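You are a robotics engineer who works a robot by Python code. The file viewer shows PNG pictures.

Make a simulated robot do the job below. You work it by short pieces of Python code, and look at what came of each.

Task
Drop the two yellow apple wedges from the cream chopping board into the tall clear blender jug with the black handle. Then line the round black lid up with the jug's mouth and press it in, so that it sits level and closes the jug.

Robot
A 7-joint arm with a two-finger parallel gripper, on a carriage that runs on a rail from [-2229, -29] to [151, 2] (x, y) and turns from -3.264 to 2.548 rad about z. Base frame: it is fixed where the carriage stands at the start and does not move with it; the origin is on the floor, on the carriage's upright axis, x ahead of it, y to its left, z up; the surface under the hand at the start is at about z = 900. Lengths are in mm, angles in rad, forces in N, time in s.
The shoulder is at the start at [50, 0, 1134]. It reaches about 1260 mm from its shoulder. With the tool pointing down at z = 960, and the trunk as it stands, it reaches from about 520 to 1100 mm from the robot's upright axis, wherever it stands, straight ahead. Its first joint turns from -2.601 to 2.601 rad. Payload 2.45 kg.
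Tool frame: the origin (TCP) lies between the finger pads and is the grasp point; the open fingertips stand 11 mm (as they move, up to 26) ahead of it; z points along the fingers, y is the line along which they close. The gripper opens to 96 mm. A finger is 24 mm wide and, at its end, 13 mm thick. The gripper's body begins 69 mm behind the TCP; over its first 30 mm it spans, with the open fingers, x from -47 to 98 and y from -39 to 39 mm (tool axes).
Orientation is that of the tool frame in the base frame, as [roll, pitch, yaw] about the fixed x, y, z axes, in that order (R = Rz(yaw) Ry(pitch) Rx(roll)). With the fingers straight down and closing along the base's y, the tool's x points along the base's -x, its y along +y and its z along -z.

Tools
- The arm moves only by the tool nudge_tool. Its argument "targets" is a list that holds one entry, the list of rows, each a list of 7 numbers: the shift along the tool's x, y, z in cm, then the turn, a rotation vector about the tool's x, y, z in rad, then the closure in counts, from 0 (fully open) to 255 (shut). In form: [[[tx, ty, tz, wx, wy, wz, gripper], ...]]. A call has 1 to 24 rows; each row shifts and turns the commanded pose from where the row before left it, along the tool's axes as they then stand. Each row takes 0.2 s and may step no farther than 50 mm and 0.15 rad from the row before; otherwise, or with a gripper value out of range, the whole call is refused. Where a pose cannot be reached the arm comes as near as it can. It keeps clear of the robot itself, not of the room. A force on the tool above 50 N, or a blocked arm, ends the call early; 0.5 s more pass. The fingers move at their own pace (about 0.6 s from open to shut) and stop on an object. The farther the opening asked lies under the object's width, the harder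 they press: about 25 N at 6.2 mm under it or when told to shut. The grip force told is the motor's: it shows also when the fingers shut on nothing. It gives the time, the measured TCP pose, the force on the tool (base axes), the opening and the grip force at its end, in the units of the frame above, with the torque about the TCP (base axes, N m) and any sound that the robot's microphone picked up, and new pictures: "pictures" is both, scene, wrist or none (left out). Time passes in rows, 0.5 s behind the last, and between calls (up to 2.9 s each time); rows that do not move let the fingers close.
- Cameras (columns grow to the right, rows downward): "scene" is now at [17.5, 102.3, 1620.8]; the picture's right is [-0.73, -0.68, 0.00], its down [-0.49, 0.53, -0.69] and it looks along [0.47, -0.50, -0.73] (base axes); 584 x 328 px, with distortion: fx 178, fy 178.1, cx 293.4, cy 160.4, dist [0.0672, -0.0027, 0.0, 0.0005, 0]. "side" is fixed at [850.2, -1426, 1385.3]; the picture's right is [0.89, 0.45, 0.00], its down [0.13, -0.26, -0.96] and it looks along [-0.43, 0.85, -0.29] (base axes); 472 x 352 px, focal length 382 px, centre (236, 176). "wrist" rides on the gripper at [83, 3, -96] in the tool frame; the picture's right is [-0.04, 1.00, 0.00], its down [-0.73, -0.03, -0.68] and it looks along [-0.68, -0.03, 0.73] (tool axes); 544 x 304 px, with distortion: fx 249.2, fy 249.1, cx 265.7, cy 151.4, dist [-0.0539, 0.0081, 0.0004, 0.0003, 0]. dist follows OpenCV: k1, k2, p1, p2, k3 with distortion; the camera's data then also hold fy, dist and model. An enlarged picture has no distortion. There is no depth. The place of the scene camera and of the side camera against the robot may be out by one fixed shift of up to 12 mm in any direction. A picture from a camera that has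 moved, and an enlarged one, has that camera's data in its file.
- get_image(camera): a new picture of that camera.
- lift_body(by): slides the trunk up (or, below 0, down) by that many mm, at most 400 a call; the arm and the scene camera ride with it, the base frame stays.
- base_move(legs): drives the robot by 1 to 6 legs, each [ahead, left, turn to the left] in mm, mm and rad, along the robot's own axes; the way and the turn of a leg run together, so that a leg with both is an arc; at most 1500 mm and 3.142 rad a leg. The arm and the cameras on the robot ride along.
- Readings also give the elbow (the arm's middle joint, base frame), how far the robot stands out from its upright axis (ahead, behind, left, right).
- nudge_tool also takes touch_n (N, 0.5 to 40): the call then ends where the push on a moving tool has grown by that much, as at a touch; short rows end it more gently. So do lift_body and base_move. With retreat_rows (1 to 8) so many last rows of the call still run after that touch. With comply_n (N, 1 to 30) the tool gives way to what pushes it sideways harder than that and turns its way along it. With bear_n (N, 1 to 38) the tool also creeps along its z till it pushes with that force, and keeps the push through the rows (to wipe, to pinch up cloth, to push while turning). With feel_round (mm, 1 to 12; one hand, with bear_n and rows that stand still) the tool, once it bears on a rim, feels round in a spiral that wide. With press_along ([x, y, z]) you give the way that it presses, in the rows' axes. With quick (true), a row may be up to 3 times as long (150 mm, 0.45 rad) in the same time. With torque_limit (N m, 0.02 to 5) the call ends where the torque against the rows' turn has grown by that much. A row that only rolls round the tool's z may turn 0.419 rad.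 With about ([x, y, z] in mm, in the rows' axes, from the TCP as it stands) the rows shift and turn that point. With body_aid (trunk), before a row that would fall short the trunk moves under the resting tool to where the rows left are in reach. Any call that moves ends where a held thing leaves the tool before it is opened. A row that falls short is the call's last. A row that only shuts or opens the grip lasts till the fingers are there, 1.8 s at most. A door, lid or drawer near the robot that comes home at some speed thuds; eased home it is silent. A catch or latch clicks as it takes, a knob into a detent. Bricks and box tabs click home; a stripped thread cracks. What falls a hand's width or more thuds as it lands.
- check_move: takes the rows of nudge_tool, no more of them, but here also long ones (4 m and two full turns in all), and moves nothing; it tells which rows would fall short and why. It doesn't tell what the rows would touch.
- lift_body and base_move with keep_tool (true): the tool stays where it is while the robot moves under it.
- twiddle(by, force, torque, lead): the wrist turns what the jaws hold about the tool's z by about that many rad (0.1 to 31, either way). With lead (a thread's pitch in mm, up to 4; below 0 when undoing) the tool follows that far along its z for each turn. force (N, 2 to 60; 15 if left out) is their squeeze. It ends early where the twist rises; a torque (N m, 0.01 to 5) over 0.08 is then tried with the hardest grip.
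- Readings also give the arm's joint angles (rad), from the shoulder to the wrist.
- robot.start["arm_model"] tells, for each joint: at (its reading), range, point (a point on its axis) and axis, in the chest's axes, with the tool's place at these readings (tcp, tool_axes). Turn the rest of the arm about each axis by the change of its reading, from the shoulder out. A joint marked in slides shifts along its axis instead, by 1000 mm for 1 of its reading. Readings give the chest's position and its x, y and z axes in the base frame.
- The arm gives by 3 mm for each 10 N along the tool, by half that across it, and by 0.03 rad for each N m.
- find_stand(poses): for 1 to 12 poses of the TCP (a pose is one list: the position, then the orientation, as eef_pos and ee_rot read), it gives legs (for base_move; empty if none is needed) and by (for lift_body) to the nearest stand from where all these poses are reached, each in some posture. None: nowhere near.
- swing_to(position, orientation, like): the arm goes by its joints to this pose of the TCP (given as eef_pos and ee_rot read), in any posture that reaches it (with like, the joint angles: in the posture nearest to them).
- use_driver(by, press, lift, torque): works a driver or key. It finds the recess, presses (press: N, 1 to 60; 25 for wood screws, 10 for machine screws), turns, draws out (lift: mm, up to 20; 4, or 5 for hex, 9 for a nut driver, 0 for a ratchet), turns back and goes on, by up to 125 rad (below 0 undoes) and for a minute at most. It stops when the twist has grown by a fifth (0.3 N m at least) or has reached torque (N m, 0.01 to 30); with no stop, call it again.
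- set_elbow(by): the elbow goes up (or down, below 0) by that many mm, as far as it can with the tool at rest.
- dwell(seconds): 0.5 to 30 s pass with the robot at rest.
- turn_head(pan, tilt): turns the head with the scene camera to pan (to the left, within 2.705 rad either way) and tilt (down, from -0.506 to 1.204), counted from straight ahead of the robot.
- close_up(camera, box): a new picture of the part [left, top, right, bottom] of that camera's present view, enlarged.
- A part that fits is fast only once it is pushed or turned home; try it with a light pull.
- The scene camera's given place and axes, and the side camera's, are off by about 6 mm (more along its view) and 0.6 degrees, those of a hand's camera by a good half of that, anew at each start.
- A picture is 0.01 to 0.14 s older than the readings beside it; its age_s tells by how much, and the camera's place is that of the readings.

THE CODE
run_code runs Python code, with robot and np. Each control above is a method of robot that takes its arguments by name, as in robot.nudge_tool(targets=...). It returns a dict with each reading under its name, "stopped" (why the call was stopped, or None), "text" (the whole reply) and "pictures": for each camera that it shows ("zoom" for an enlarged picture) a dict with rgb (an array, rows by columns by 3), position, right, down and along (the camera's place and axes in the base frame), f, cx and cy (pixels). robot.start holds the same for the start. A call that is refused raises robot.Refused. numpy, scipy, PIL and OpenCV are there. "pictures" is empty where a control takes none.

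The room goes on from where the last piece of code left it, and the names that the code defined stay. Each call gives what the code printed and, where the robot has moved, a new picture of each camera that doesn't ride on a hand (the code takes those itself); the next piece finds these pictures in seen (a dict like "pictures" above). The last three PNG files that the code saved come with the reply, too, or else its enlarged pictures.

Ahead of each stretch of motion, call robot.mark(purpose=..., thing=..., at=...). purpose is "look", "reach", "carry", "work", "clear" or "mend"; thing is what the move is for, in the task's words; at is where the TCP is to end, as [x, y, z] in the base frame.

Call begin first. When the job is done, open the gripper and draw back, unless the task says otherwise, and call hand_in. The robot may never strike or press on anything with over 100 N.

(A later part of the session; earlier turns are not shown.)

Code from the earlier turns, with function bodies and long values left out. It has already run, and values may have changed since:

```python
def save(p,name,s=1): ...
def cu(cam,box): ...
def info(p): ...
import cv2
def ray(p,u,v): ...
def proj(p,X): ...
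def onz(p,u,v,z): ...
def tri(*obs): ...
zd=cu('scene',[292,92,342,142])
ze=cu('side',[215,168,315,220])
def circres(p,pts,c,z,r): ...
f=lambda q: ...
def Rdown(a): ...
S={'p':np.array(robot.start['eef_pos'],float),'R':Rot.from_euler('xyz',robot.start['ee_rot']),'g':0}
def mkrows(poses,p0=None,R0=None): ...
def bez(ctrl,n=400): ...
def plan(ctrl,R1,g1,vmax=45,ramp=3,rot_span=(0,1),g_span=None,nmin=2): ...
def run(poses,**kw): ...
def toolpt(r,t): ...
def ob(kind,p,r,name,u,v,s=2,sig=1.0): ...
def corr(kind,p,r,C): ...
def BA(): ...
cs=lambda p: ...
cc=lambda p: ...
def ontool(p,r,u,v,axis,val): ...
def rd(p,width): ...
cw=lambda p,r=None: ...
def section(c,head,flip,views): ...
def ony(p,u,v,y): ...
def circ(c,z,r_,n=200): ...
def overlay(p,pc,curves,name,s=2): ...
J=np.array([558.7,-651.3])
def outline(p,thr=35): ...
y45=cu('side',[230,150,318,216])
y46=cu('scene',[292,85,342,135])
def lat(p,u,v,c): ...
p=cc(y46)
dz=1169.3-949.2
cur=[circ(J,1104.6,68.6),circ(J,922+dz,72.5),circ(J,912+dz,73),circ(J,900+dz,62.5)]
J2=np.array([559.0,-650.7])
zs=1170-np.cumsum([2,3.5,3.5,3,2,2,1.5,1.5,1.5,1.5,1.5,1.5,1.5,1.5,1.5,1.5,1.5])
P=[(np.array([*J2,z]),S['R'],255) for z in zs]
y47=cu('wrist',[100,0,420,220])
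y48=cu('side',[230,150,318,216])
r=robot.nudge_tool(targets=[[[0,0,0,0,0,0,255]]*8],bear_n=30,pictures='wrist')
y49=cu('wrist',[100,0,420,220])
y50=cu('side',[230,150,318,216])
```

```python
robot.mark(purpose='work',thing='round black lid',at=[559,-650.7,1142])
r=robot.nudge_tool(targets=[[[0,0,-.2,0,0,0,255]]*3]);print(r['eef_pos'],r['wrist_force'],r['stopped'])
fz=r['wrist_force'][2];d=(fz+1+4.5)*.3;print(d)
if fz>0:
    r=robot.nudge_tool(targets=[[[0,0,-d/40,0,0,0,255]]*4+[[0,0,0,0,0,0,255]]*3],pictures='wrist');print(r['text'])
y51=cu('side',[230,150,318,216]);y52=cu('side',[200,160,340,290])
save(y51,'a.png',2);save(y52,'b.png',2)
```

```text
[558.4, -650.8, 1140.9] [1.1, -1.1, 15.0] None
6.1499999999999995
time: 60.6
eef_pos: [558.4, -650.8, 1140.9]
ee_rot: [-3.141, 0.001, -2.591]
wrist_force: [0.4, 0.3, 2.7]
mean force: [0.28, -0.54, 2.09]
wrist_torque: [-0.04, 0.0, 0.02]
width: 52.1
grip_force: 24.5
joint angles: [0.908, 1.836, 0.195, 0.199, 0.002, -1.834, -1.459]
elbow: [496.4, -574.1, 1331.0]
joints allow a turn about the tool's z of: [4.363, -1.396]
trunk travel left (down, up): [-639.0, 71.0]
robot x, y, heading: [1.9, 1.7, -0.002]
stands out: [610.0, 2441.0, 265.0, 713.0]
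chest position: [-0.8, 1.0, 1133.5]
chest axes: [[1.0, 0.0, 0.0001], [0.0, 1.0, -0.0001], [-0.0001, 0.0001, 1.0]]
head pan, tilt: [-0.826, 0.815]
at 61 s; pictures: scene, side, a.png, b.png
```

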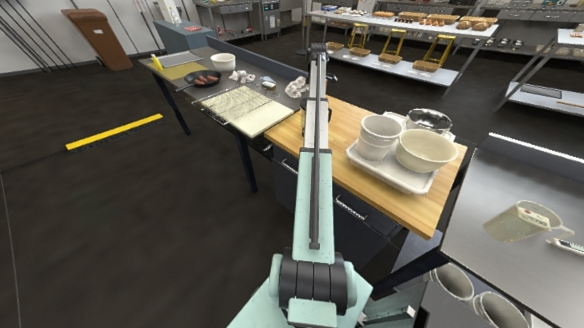

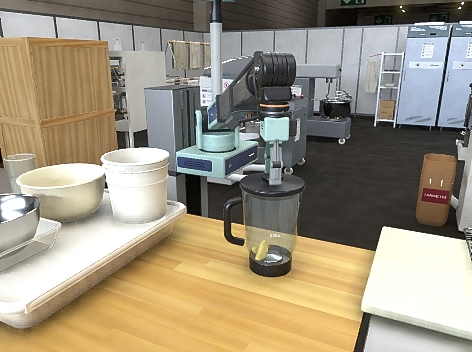

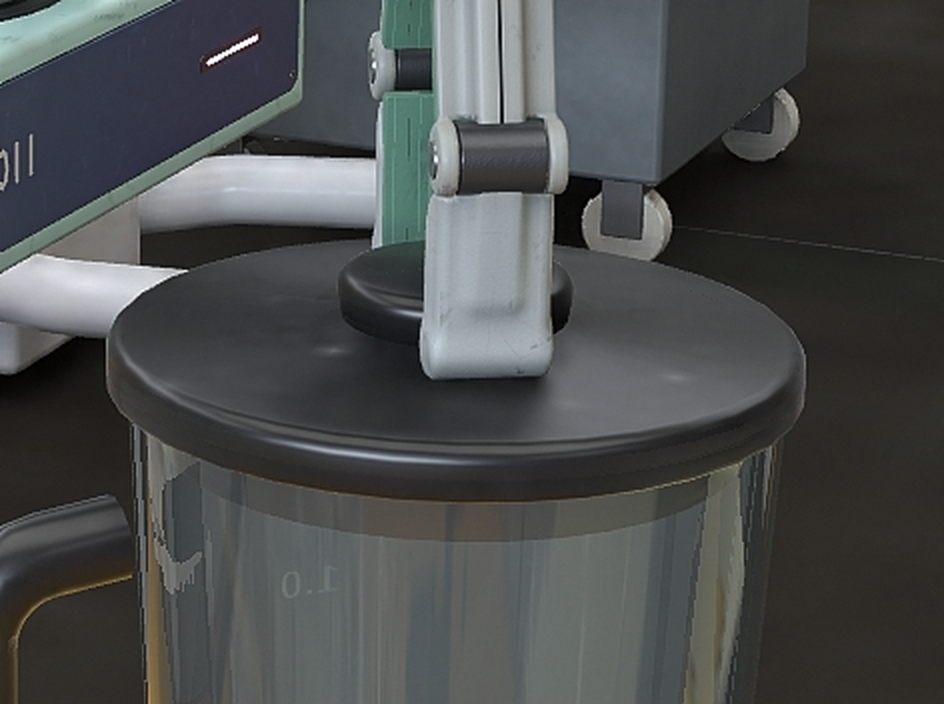

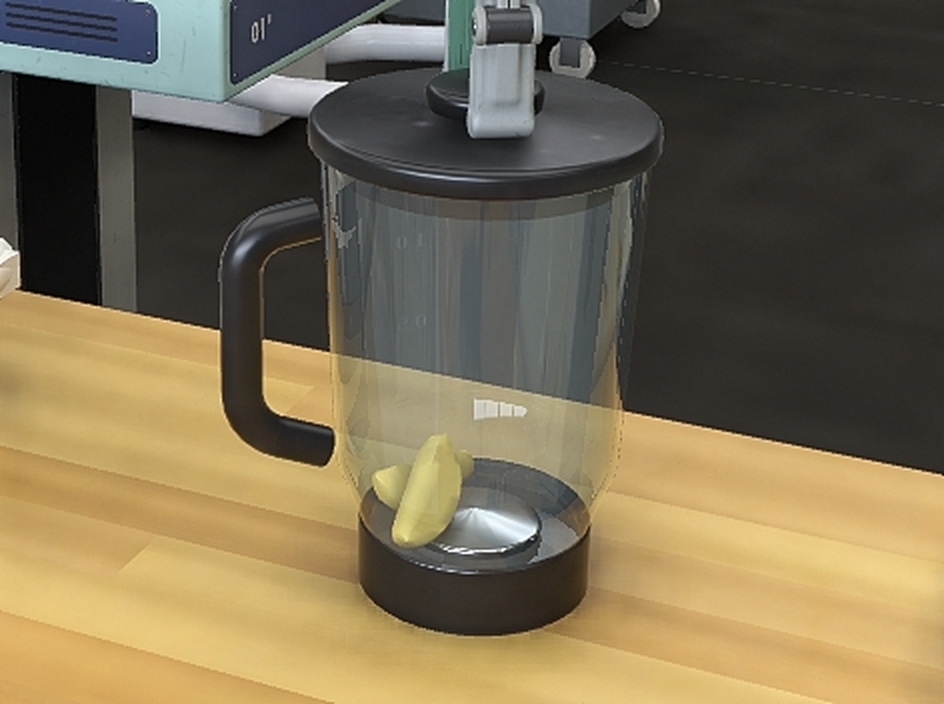

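```python
r=robot.nudge_tool(targets=[[[0,0,-.07,0,0,0,255]]*4+[[0,0,0,0,0,0,255]]*4],pictures='wrist');print(r['text'])
y53=cu('side',[230,150,318,216]);y54=cu('side',[200,160,340,290])
save(y53,'a.png',2);save(y54,'b.png',2)
def shift(a,b,box):
    f=lambda p:cv2.cvtColor(p['rgb'],cv2.COLOR_RGB2GRAY)[box[1]:box[3],box[0]:box[2]].astype(np.float32)
    W=np.eye(2,3,dtype=np.float32);cv2.findTransformECC(f(a),f(b),W,cv2.MOTION_TRANSLATION);return W[:,2]
print('lid px',shift(y51,y53,(60,195,400,245)),'jug base px',shift(y52,y54,(170,270,305,325)))
```

```text
time: 62.3
eef_pos: [559.6, -651.1, 1142.0]
ee_rot: [3.14, 0.003, -2.591]
wrist_force: [-1.1, -0.1, -0.6]
mean force: [0.06, -0.03, -0.78]
wrist_torque: [0.02, 0.04, -0.02]
width: 52.1
grip_force: 24.3
joint angles: [0.908, 1.838, 0.195, 0.201, 0.003, -1.838, -1.459]
elbow: [497.0, -575.6, 1332.7]
joints allow a turn about the tool's z of: [4.363, -1.396]
trunk travel left (down, up): [-639.0, 71.0]
robot x, y, heading: [1.9, 1.7, -0.002]
stands out: [610.0, 2441.0, 265.0, 713.0]
chest position: [-0.7, 0.8, 1133.5]
chest axes: [[1.0, 0.0, 0.0], [0.0, 1.0, 0.0001], [0.0, -0.0001, 1.0]]
head pan, tilt: [-0.826, 0.815]
lid px [ 0.044 -2.632] jug base px [-0.    -0.006]
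at 62 s; pictures: scene, side, a.png, b.png
```

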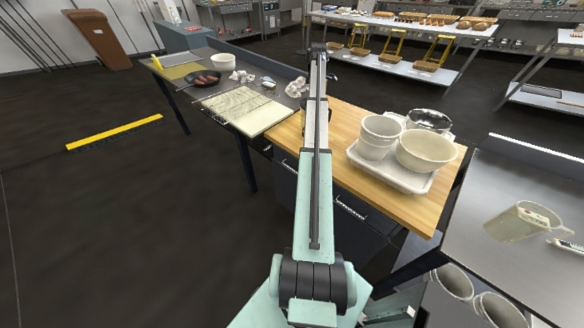

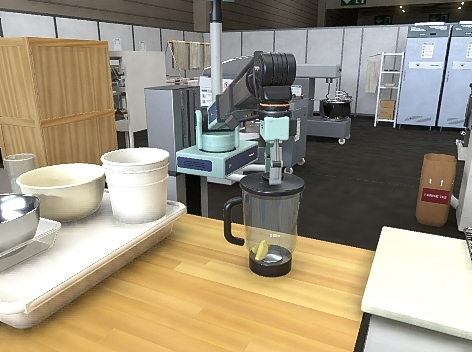

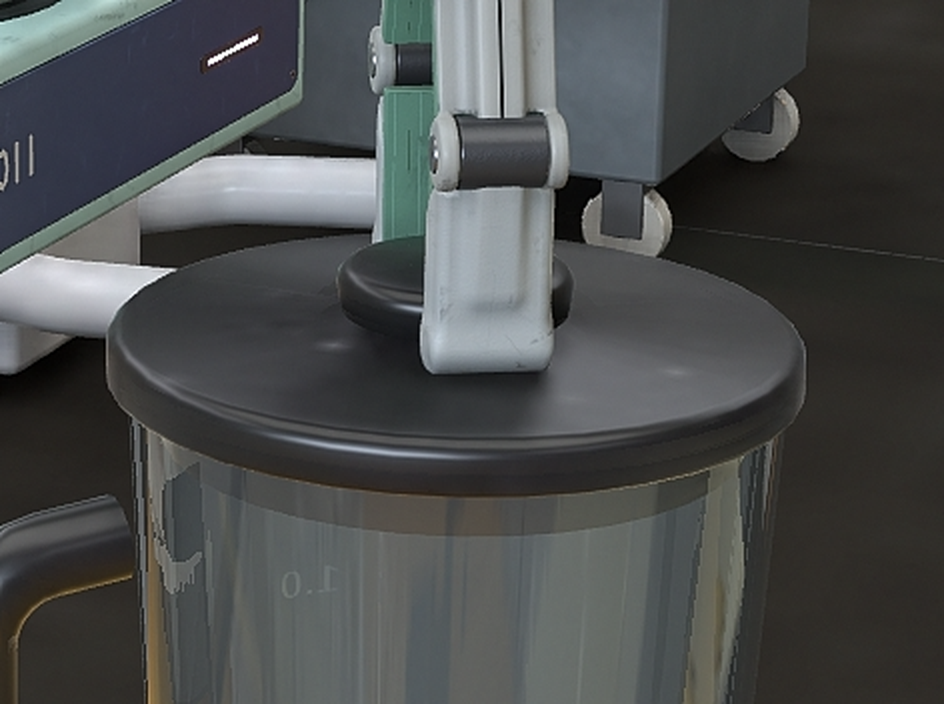

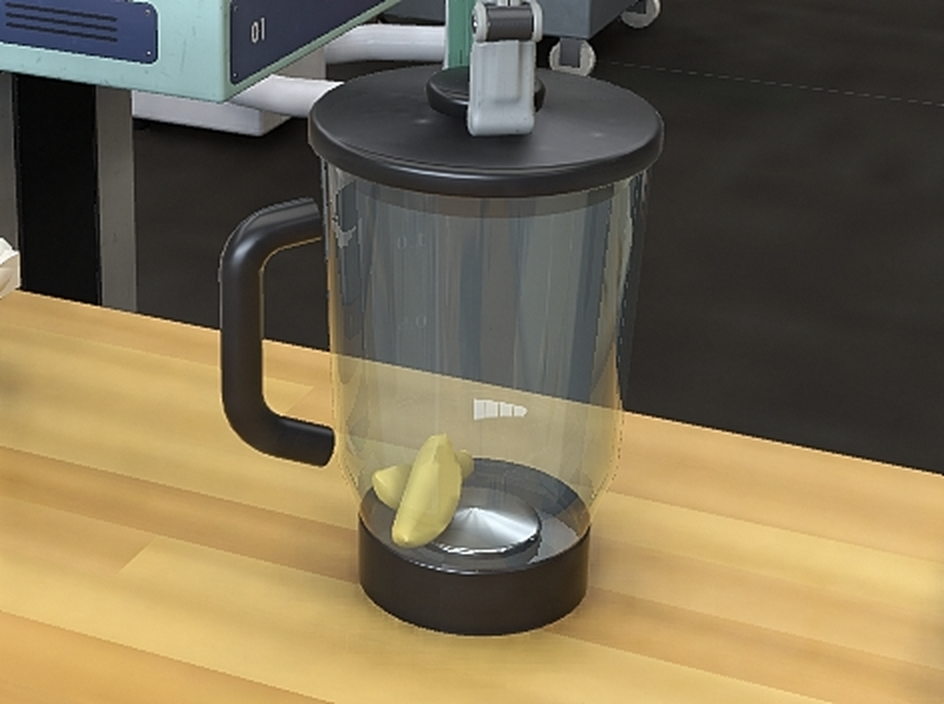

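```python
y55=cu('side',[250,180,296,212])
def warp(p,box=(238,178,310,208),s=14):
    sp=robot.start['pictures']['side'];k=p['f']/sp['f']
    U,V=np.meshgrid(box[0]+np.arange((box[2]-box[0])*s)/s,box[1]+np.arange((box[3]-box[1])*s)/s)
    im=cv2.remap(p['rgb'],((U-sp['cx'])*k+p['cx']-.5).astype(np.float32),((V-sp['cy'])*k+p['cy']-.5).astype(np.float32),cv2.INTER_CUBIC)
    return np.clip(im*1.7,0,255).astype(np.uint8)
a,b,c=warp(ze),warp(y50),warp(y53)
save(np.vstack([a,b,c]),'a.png')
m=a.copy()
for i in range(0,m.shape[1],120): m[:,i:i+60]=b[:,i:i+60]
save(m,'b.png')
save(np.clip(y55['rgb']*1.6,0,255).astype(np.uint8),'c.png',2)
print(shift(y48,y50,(60,195,400,245)),shift(y50,y51,(60,195,400,245)))
```

```text
[-0.102  0.096] [0.092 0.095]
at 62 s; pictures: a.png, b.png, c.png
```

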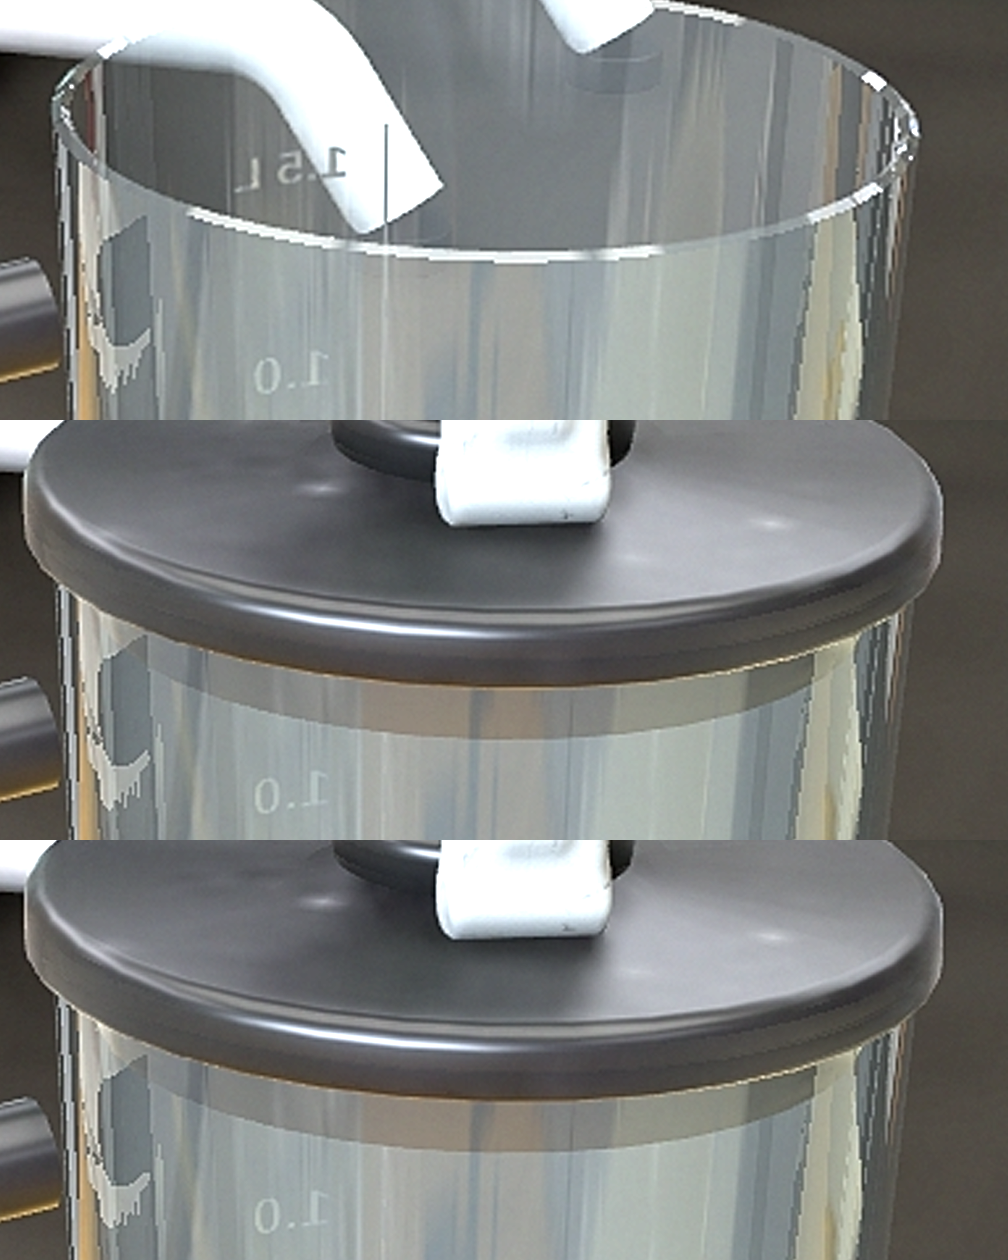

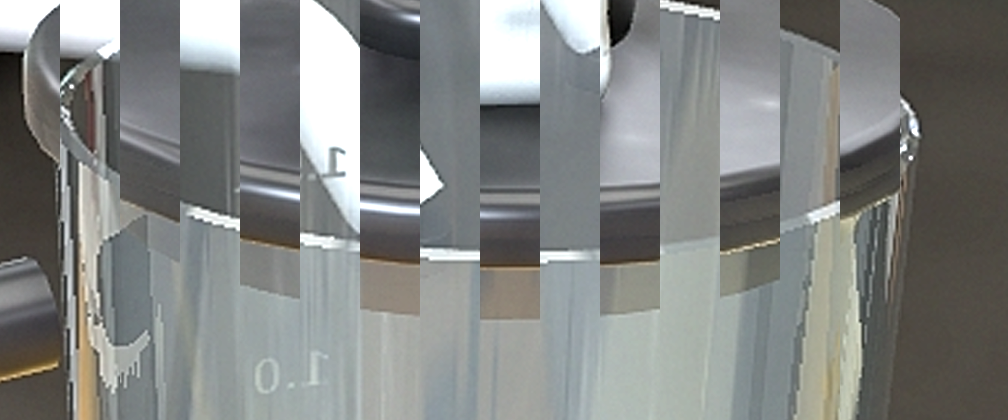

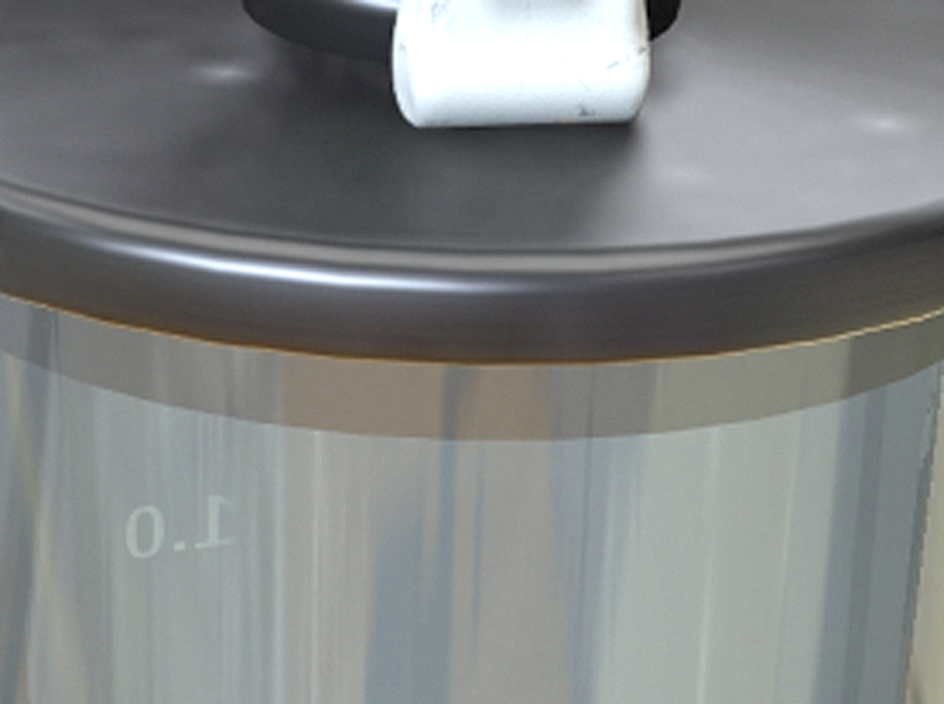

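```python
p=cs(y50);print('side lid',lat(p,105.5,365,J),lat(p,805,375,J))
robot.mark(purpose='work',thing='round black lid',at=[559,-650.7,1157])
r=robot.nudge_tool(targets=[[[0,0,-d,0,0,0,255] for d in (.08,.08,.1,.1,.15,.2,.25,.3,.2,.1)]],touch_n=2.5);print(r['text'])
y56=cu('side',[230,150,318,216]);save(y56,'a.png',2)
```

```text
side lid -75.38554593260523 72.41579683973379
time: 64.7
eef_pos: [558.5, -651.6, 1158.5]
ee_rot: [3.14, 0.003, -2.591]
wrist_force: [0.5, 1.3, -2.1]
wrist_torque: [0.01, 0.01, -0.03]
width: 52.1
grip_force: 24.1
joint angles: [0.908, 1.855, 0.199, 0.202, 0.003, -1.855, -1.459]
elbow: [495.7, -574.0, 1346.6]
joints allow a turn about the tool's z of: [4.363, -1.396]
trunk travel left (down, up): [-639.0, 71.0]
robot x, y, heading: [1.9, 1.7, -0.002]
stands out: [610.0, 2441.0, 265.0, 713.0]
chest position: [-0.7, 0.9, 1133.5]
chest axes: [[1.0, 0.0, 0.0], [0.0, 1.0, 0.0], [0.0, 0.0, 1.0]]
head pan, tilt: [-0.826, 0.815]
at 65 s; pictures: scene, side, a.png
```

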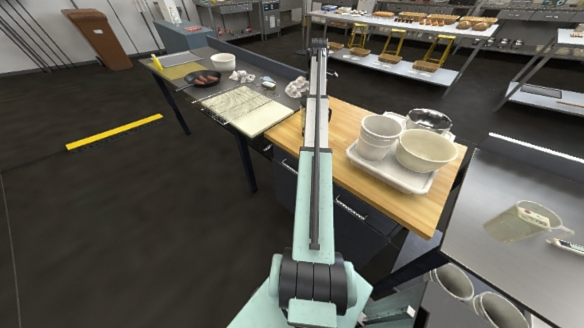

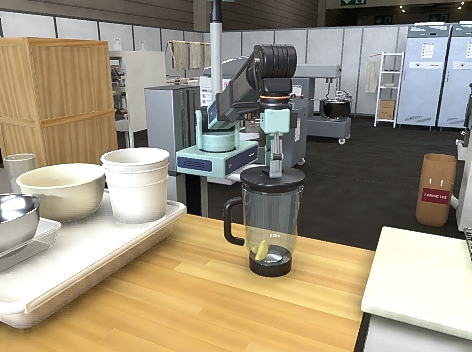

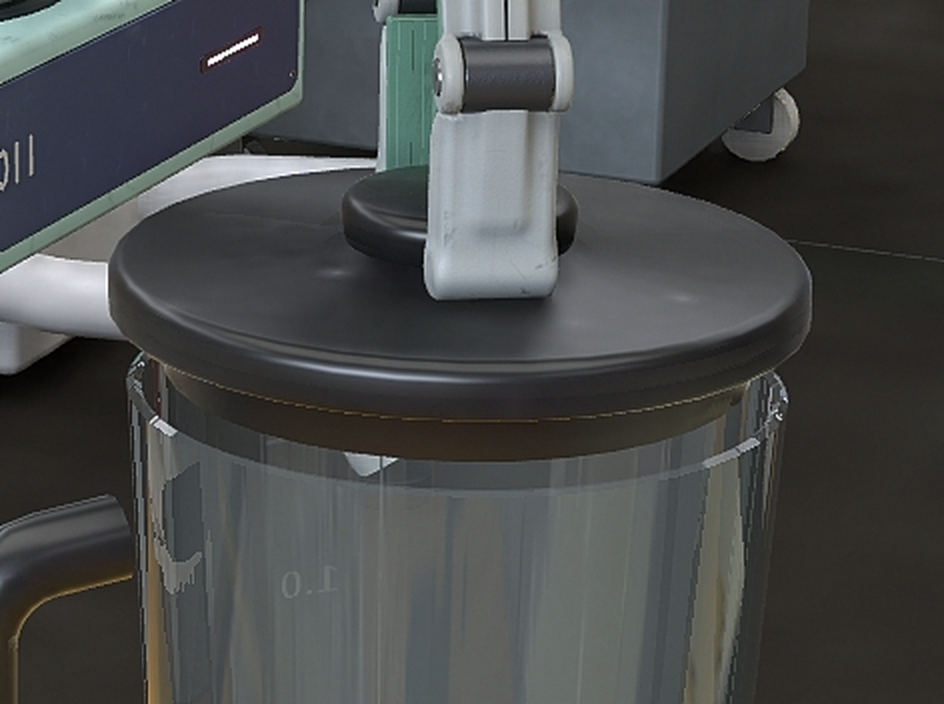

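```python
p=cs(y56);print('side lid',lat(p,109,285,J),lat(p,812,295,J))
robot.mark(purpose='work',thing='round black lid',at=[559.5,-650.4,1141])
S['p']=np.array([*J2,1158.]);J3=np.array([559.6,-650.4])
zs=1158-np.cumsum([1.5,2.5,2.5,2,1.5,1,1,1,1,1,1,1,1,1,1,1])
r=run([(np.array([*J3,z]),S['R'],255) for z in zs],touch_n=2.5)
y57=cu('side',[230,150,318,216])
r=robot.nudge_tool(targets=[[[0,0,0,0,0,0,255]]*14],bear_n=38,pictures='wrist');print(r['text'])
y58=cu('side',[230,150,318,216])
print(shift(y50,y57,(40,110,420,255)),shift(y50,y58,(40,110,420,255)))
save(y57,'a.png',2);save(y58,'b.png',2)
```

```text
side lid -74.71942427509663 72.9010673810464
time: 68.1
eef_pos: [559.0, -651.1, 1141.8]
ee_rot: [-3.141, 0.001, -2.591]
wrist_force: [0.6, 0.0, 0.6]
wrist_torque: [-0.06, 0.06, -0.04]
width: 52.1
grip_force: 24.7
joint angles: [0.908, 1.836, 0.195, 0.201, 0.002, -1.834, -1.459]
elbow: [497.9, -574.0, 1330.1]
joints allow a turn about the tool's z of: [4.363, -1.396]
trunk travel left (down, up): [-639.0, 71.0]
robot x, y, heading: [1.9, 1.7, -0.002]
stands out: [611.0, 2441.0, 265.0, 714.0]
chest position: [-0.7, 0.9, 1133.5]
chest axes: [[1.0, 0.0, 0.0], [0.0, 1.0, 0.0], [0.0, 0.0, 1.0]]
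head pan, tilt: [-0.826, 0.815]
stopped in row 14: the force on the tool changed by as much as was asked; the commanded pose now lies on the row's line, as far along as the tool got
cmd [ 559.  -651.1 1141.8] [-3.141  0.001 -2.591]
time: 71.1
eef_pos: [558.9, -650.9, 1141.8]
ee_rot: [-3.141, 0.001, -2.591]
wrist_force: [3.4, -3.6, 37.5]
mean force: [2.63, -2.83, 31.07]
wrist_torque: [0.18, 0.21, 0.03]
width: 52.1
grip_force: 24.6
joint angles: [0.908, 1.833, 0.197, 0.201, 0.002, -1.833, -1.459]
elbow: [502.2, -577.1, 1329.0]
joints allow a turn about the tool's z of: [4.363, -1.396]
trunk travel left (down, up): [-639.0, 71.0]
robot x, y, heading: [1.9, 1.7, -0.002]
stands out: [611.0, 2441.0, 268.0, 714.0]
chest position: [-0.9, 2.0, 1134.2]
chest axes: [[1.0, 0.0, 0.0016], [0.0, 1.0, -0.0019], [-0.0016, 0.0019, 1.0]]
head pan, tilt: [-0.826, 0.815]
[1.051 0.622] [0.92  0.495]
at 71 s; pictures: scene, side, a.png, b.png
```

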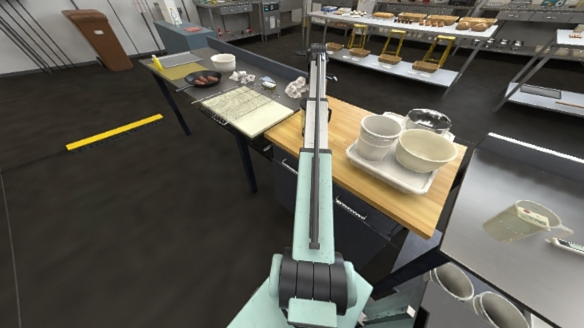

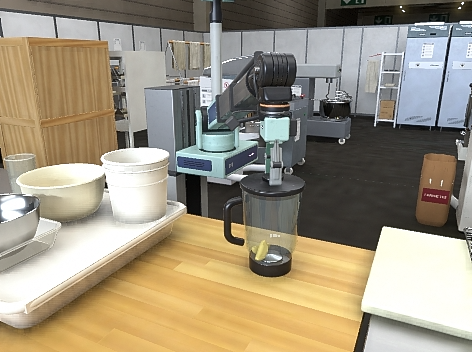

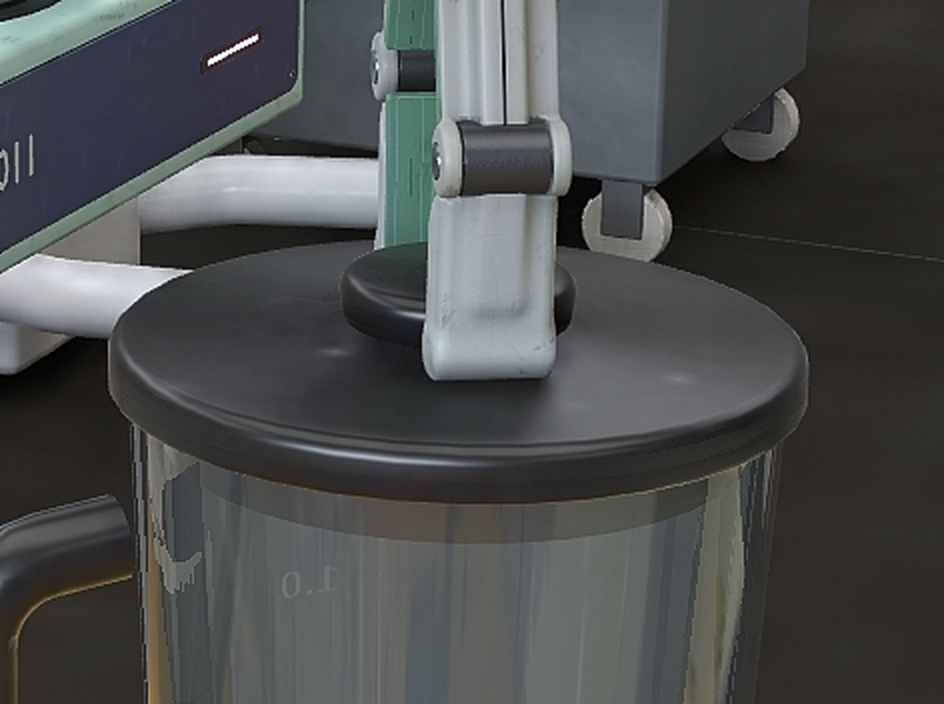

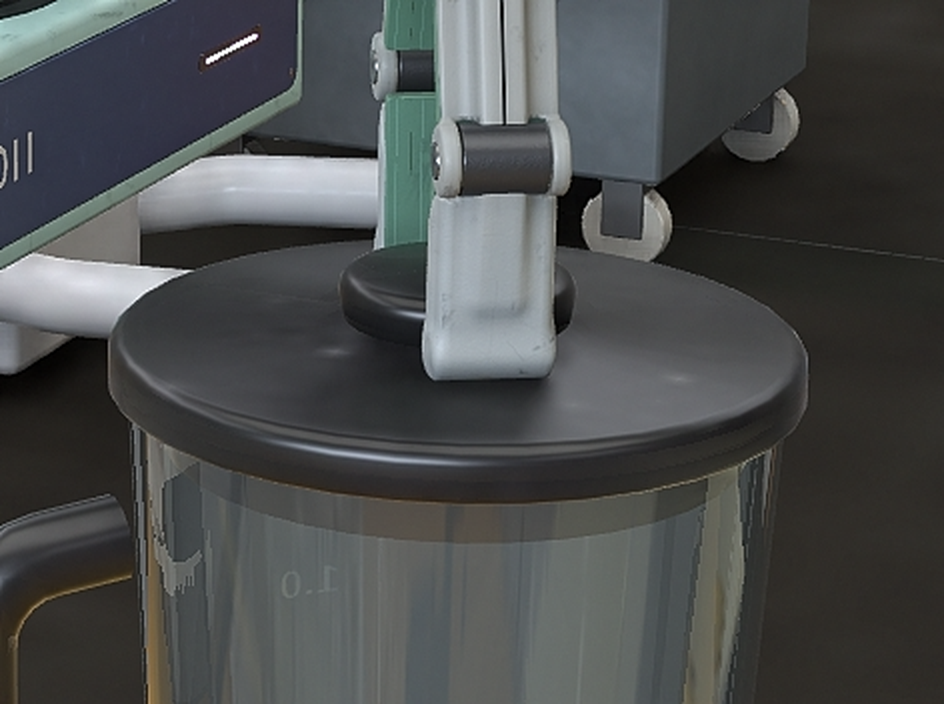

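```python
robot.mark(purpose='clear',thing='round black lid',at=[559.5,-650.4,1270])
rows=[[0,0,-d,0,0,0,255] for d in (.5,.6,.45)]+[[0,0,0,0,0,0,255],[0,0,0,0,0,0,70]]+[[0,0,-d,0,0,0,g] for d,g in ((.5,40),(1.5,0),(2.8,0),(3.2,0),(2.8,0),(1.6,0),(.6,0))]
r=robot.nudge_tool(targets=[rows],pictures='wrist');print(r['text'])
y59=cu('side',[230,150,318,216]);y60=cu('side',[200,160,340,290]);wf=r['pictures']['wrist']
print('lid px',shift(y58,y59,(60,205,400,255)),'jug px',shift(y52,y60,(170,270,305,325)))
save(y59,'a.png',2);save(y60,'b.png',2);save(wf,'c.png',2)
```

```text
time: 74.2
eef_pos: [559.5, -651.1, 1268.9]
ee_rot: [-3.141, 0.001, -2.591]
wrist_force: [0.3, -0.3, 0.4]
wrist_torque: [0.01, -0.02, 0.0]
width: 95.9
grip_force: 0.1
joint angles: [0.908, 1.972, 0.216, 0.222, 0.002, -1.972, -1.459]
elbow: [501.9, -578.7, 1444.8]
joints allow a turn about the tool's z of: [4.363, -1.396]
trunk travel left (down, up): [-639.0, 71.0]
robot x, y, heading: [1.9, 1.7, -0.002]
stands out: [611.0, 2441.0, 265.0, 714.0]
chest position: [-0.7, -0.9, 1135.7]
chest axes: [[1.0, 0.0, 0.0], [0.0, 1.0, 0.0], [0.0, 0.0, 1.0]]
head pan, tilt: [-0.826, 0.815]
lid px [-0.061 -0.342] jug px [-0.014 -0.029]
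at 74 s; pictures: scene, side, a.png, b.png, c.png
```

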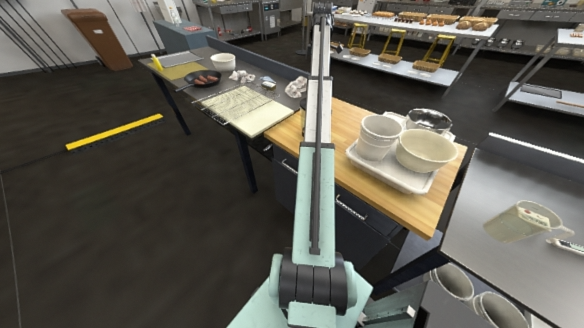

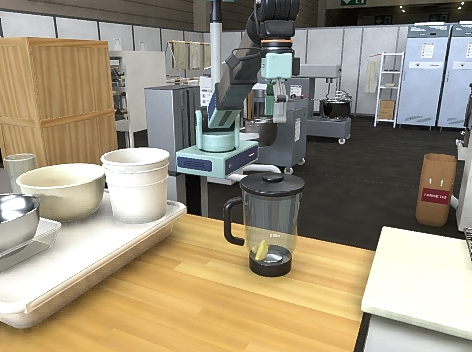

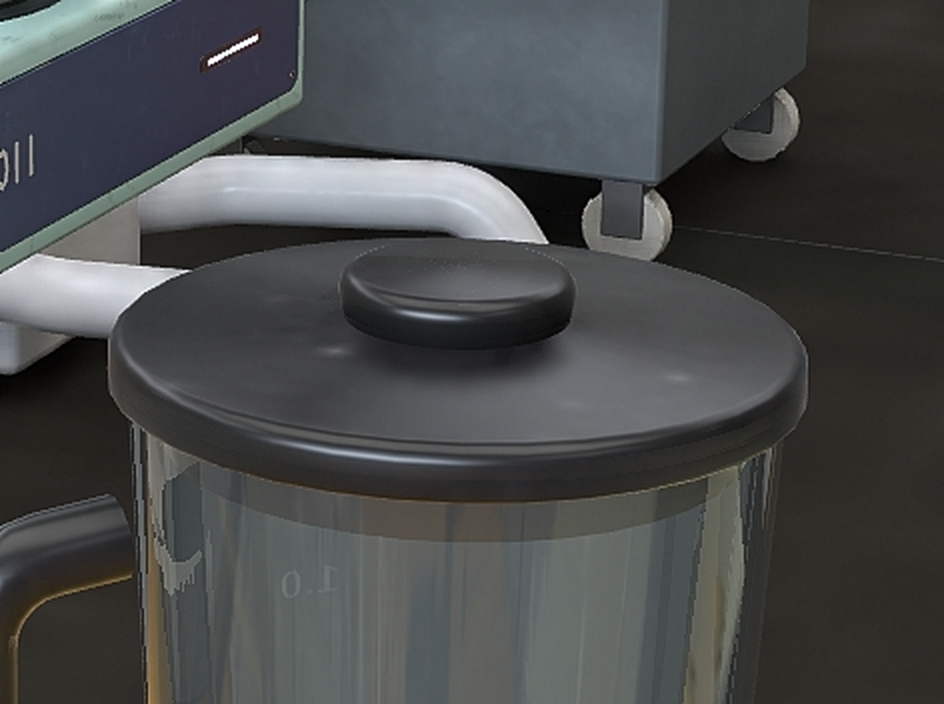

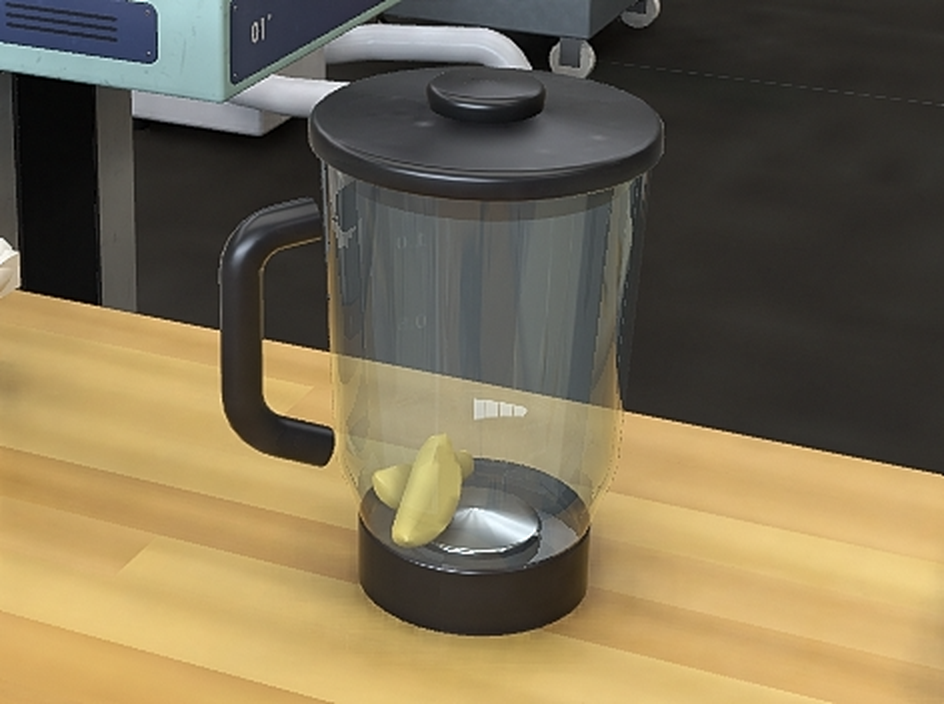

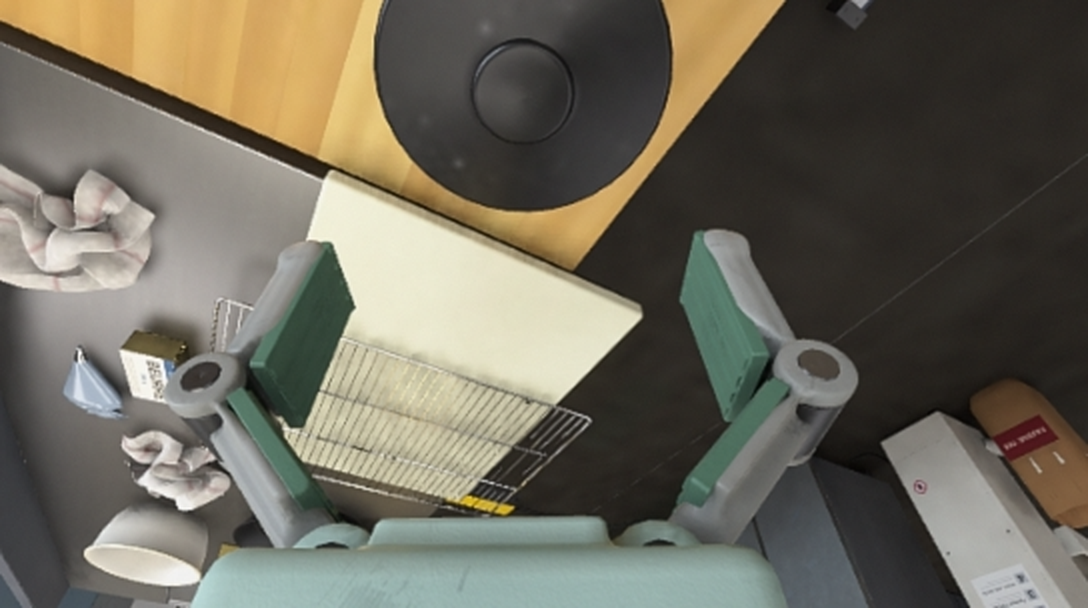

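Request:
hand_in()

```text
Handed in.
```

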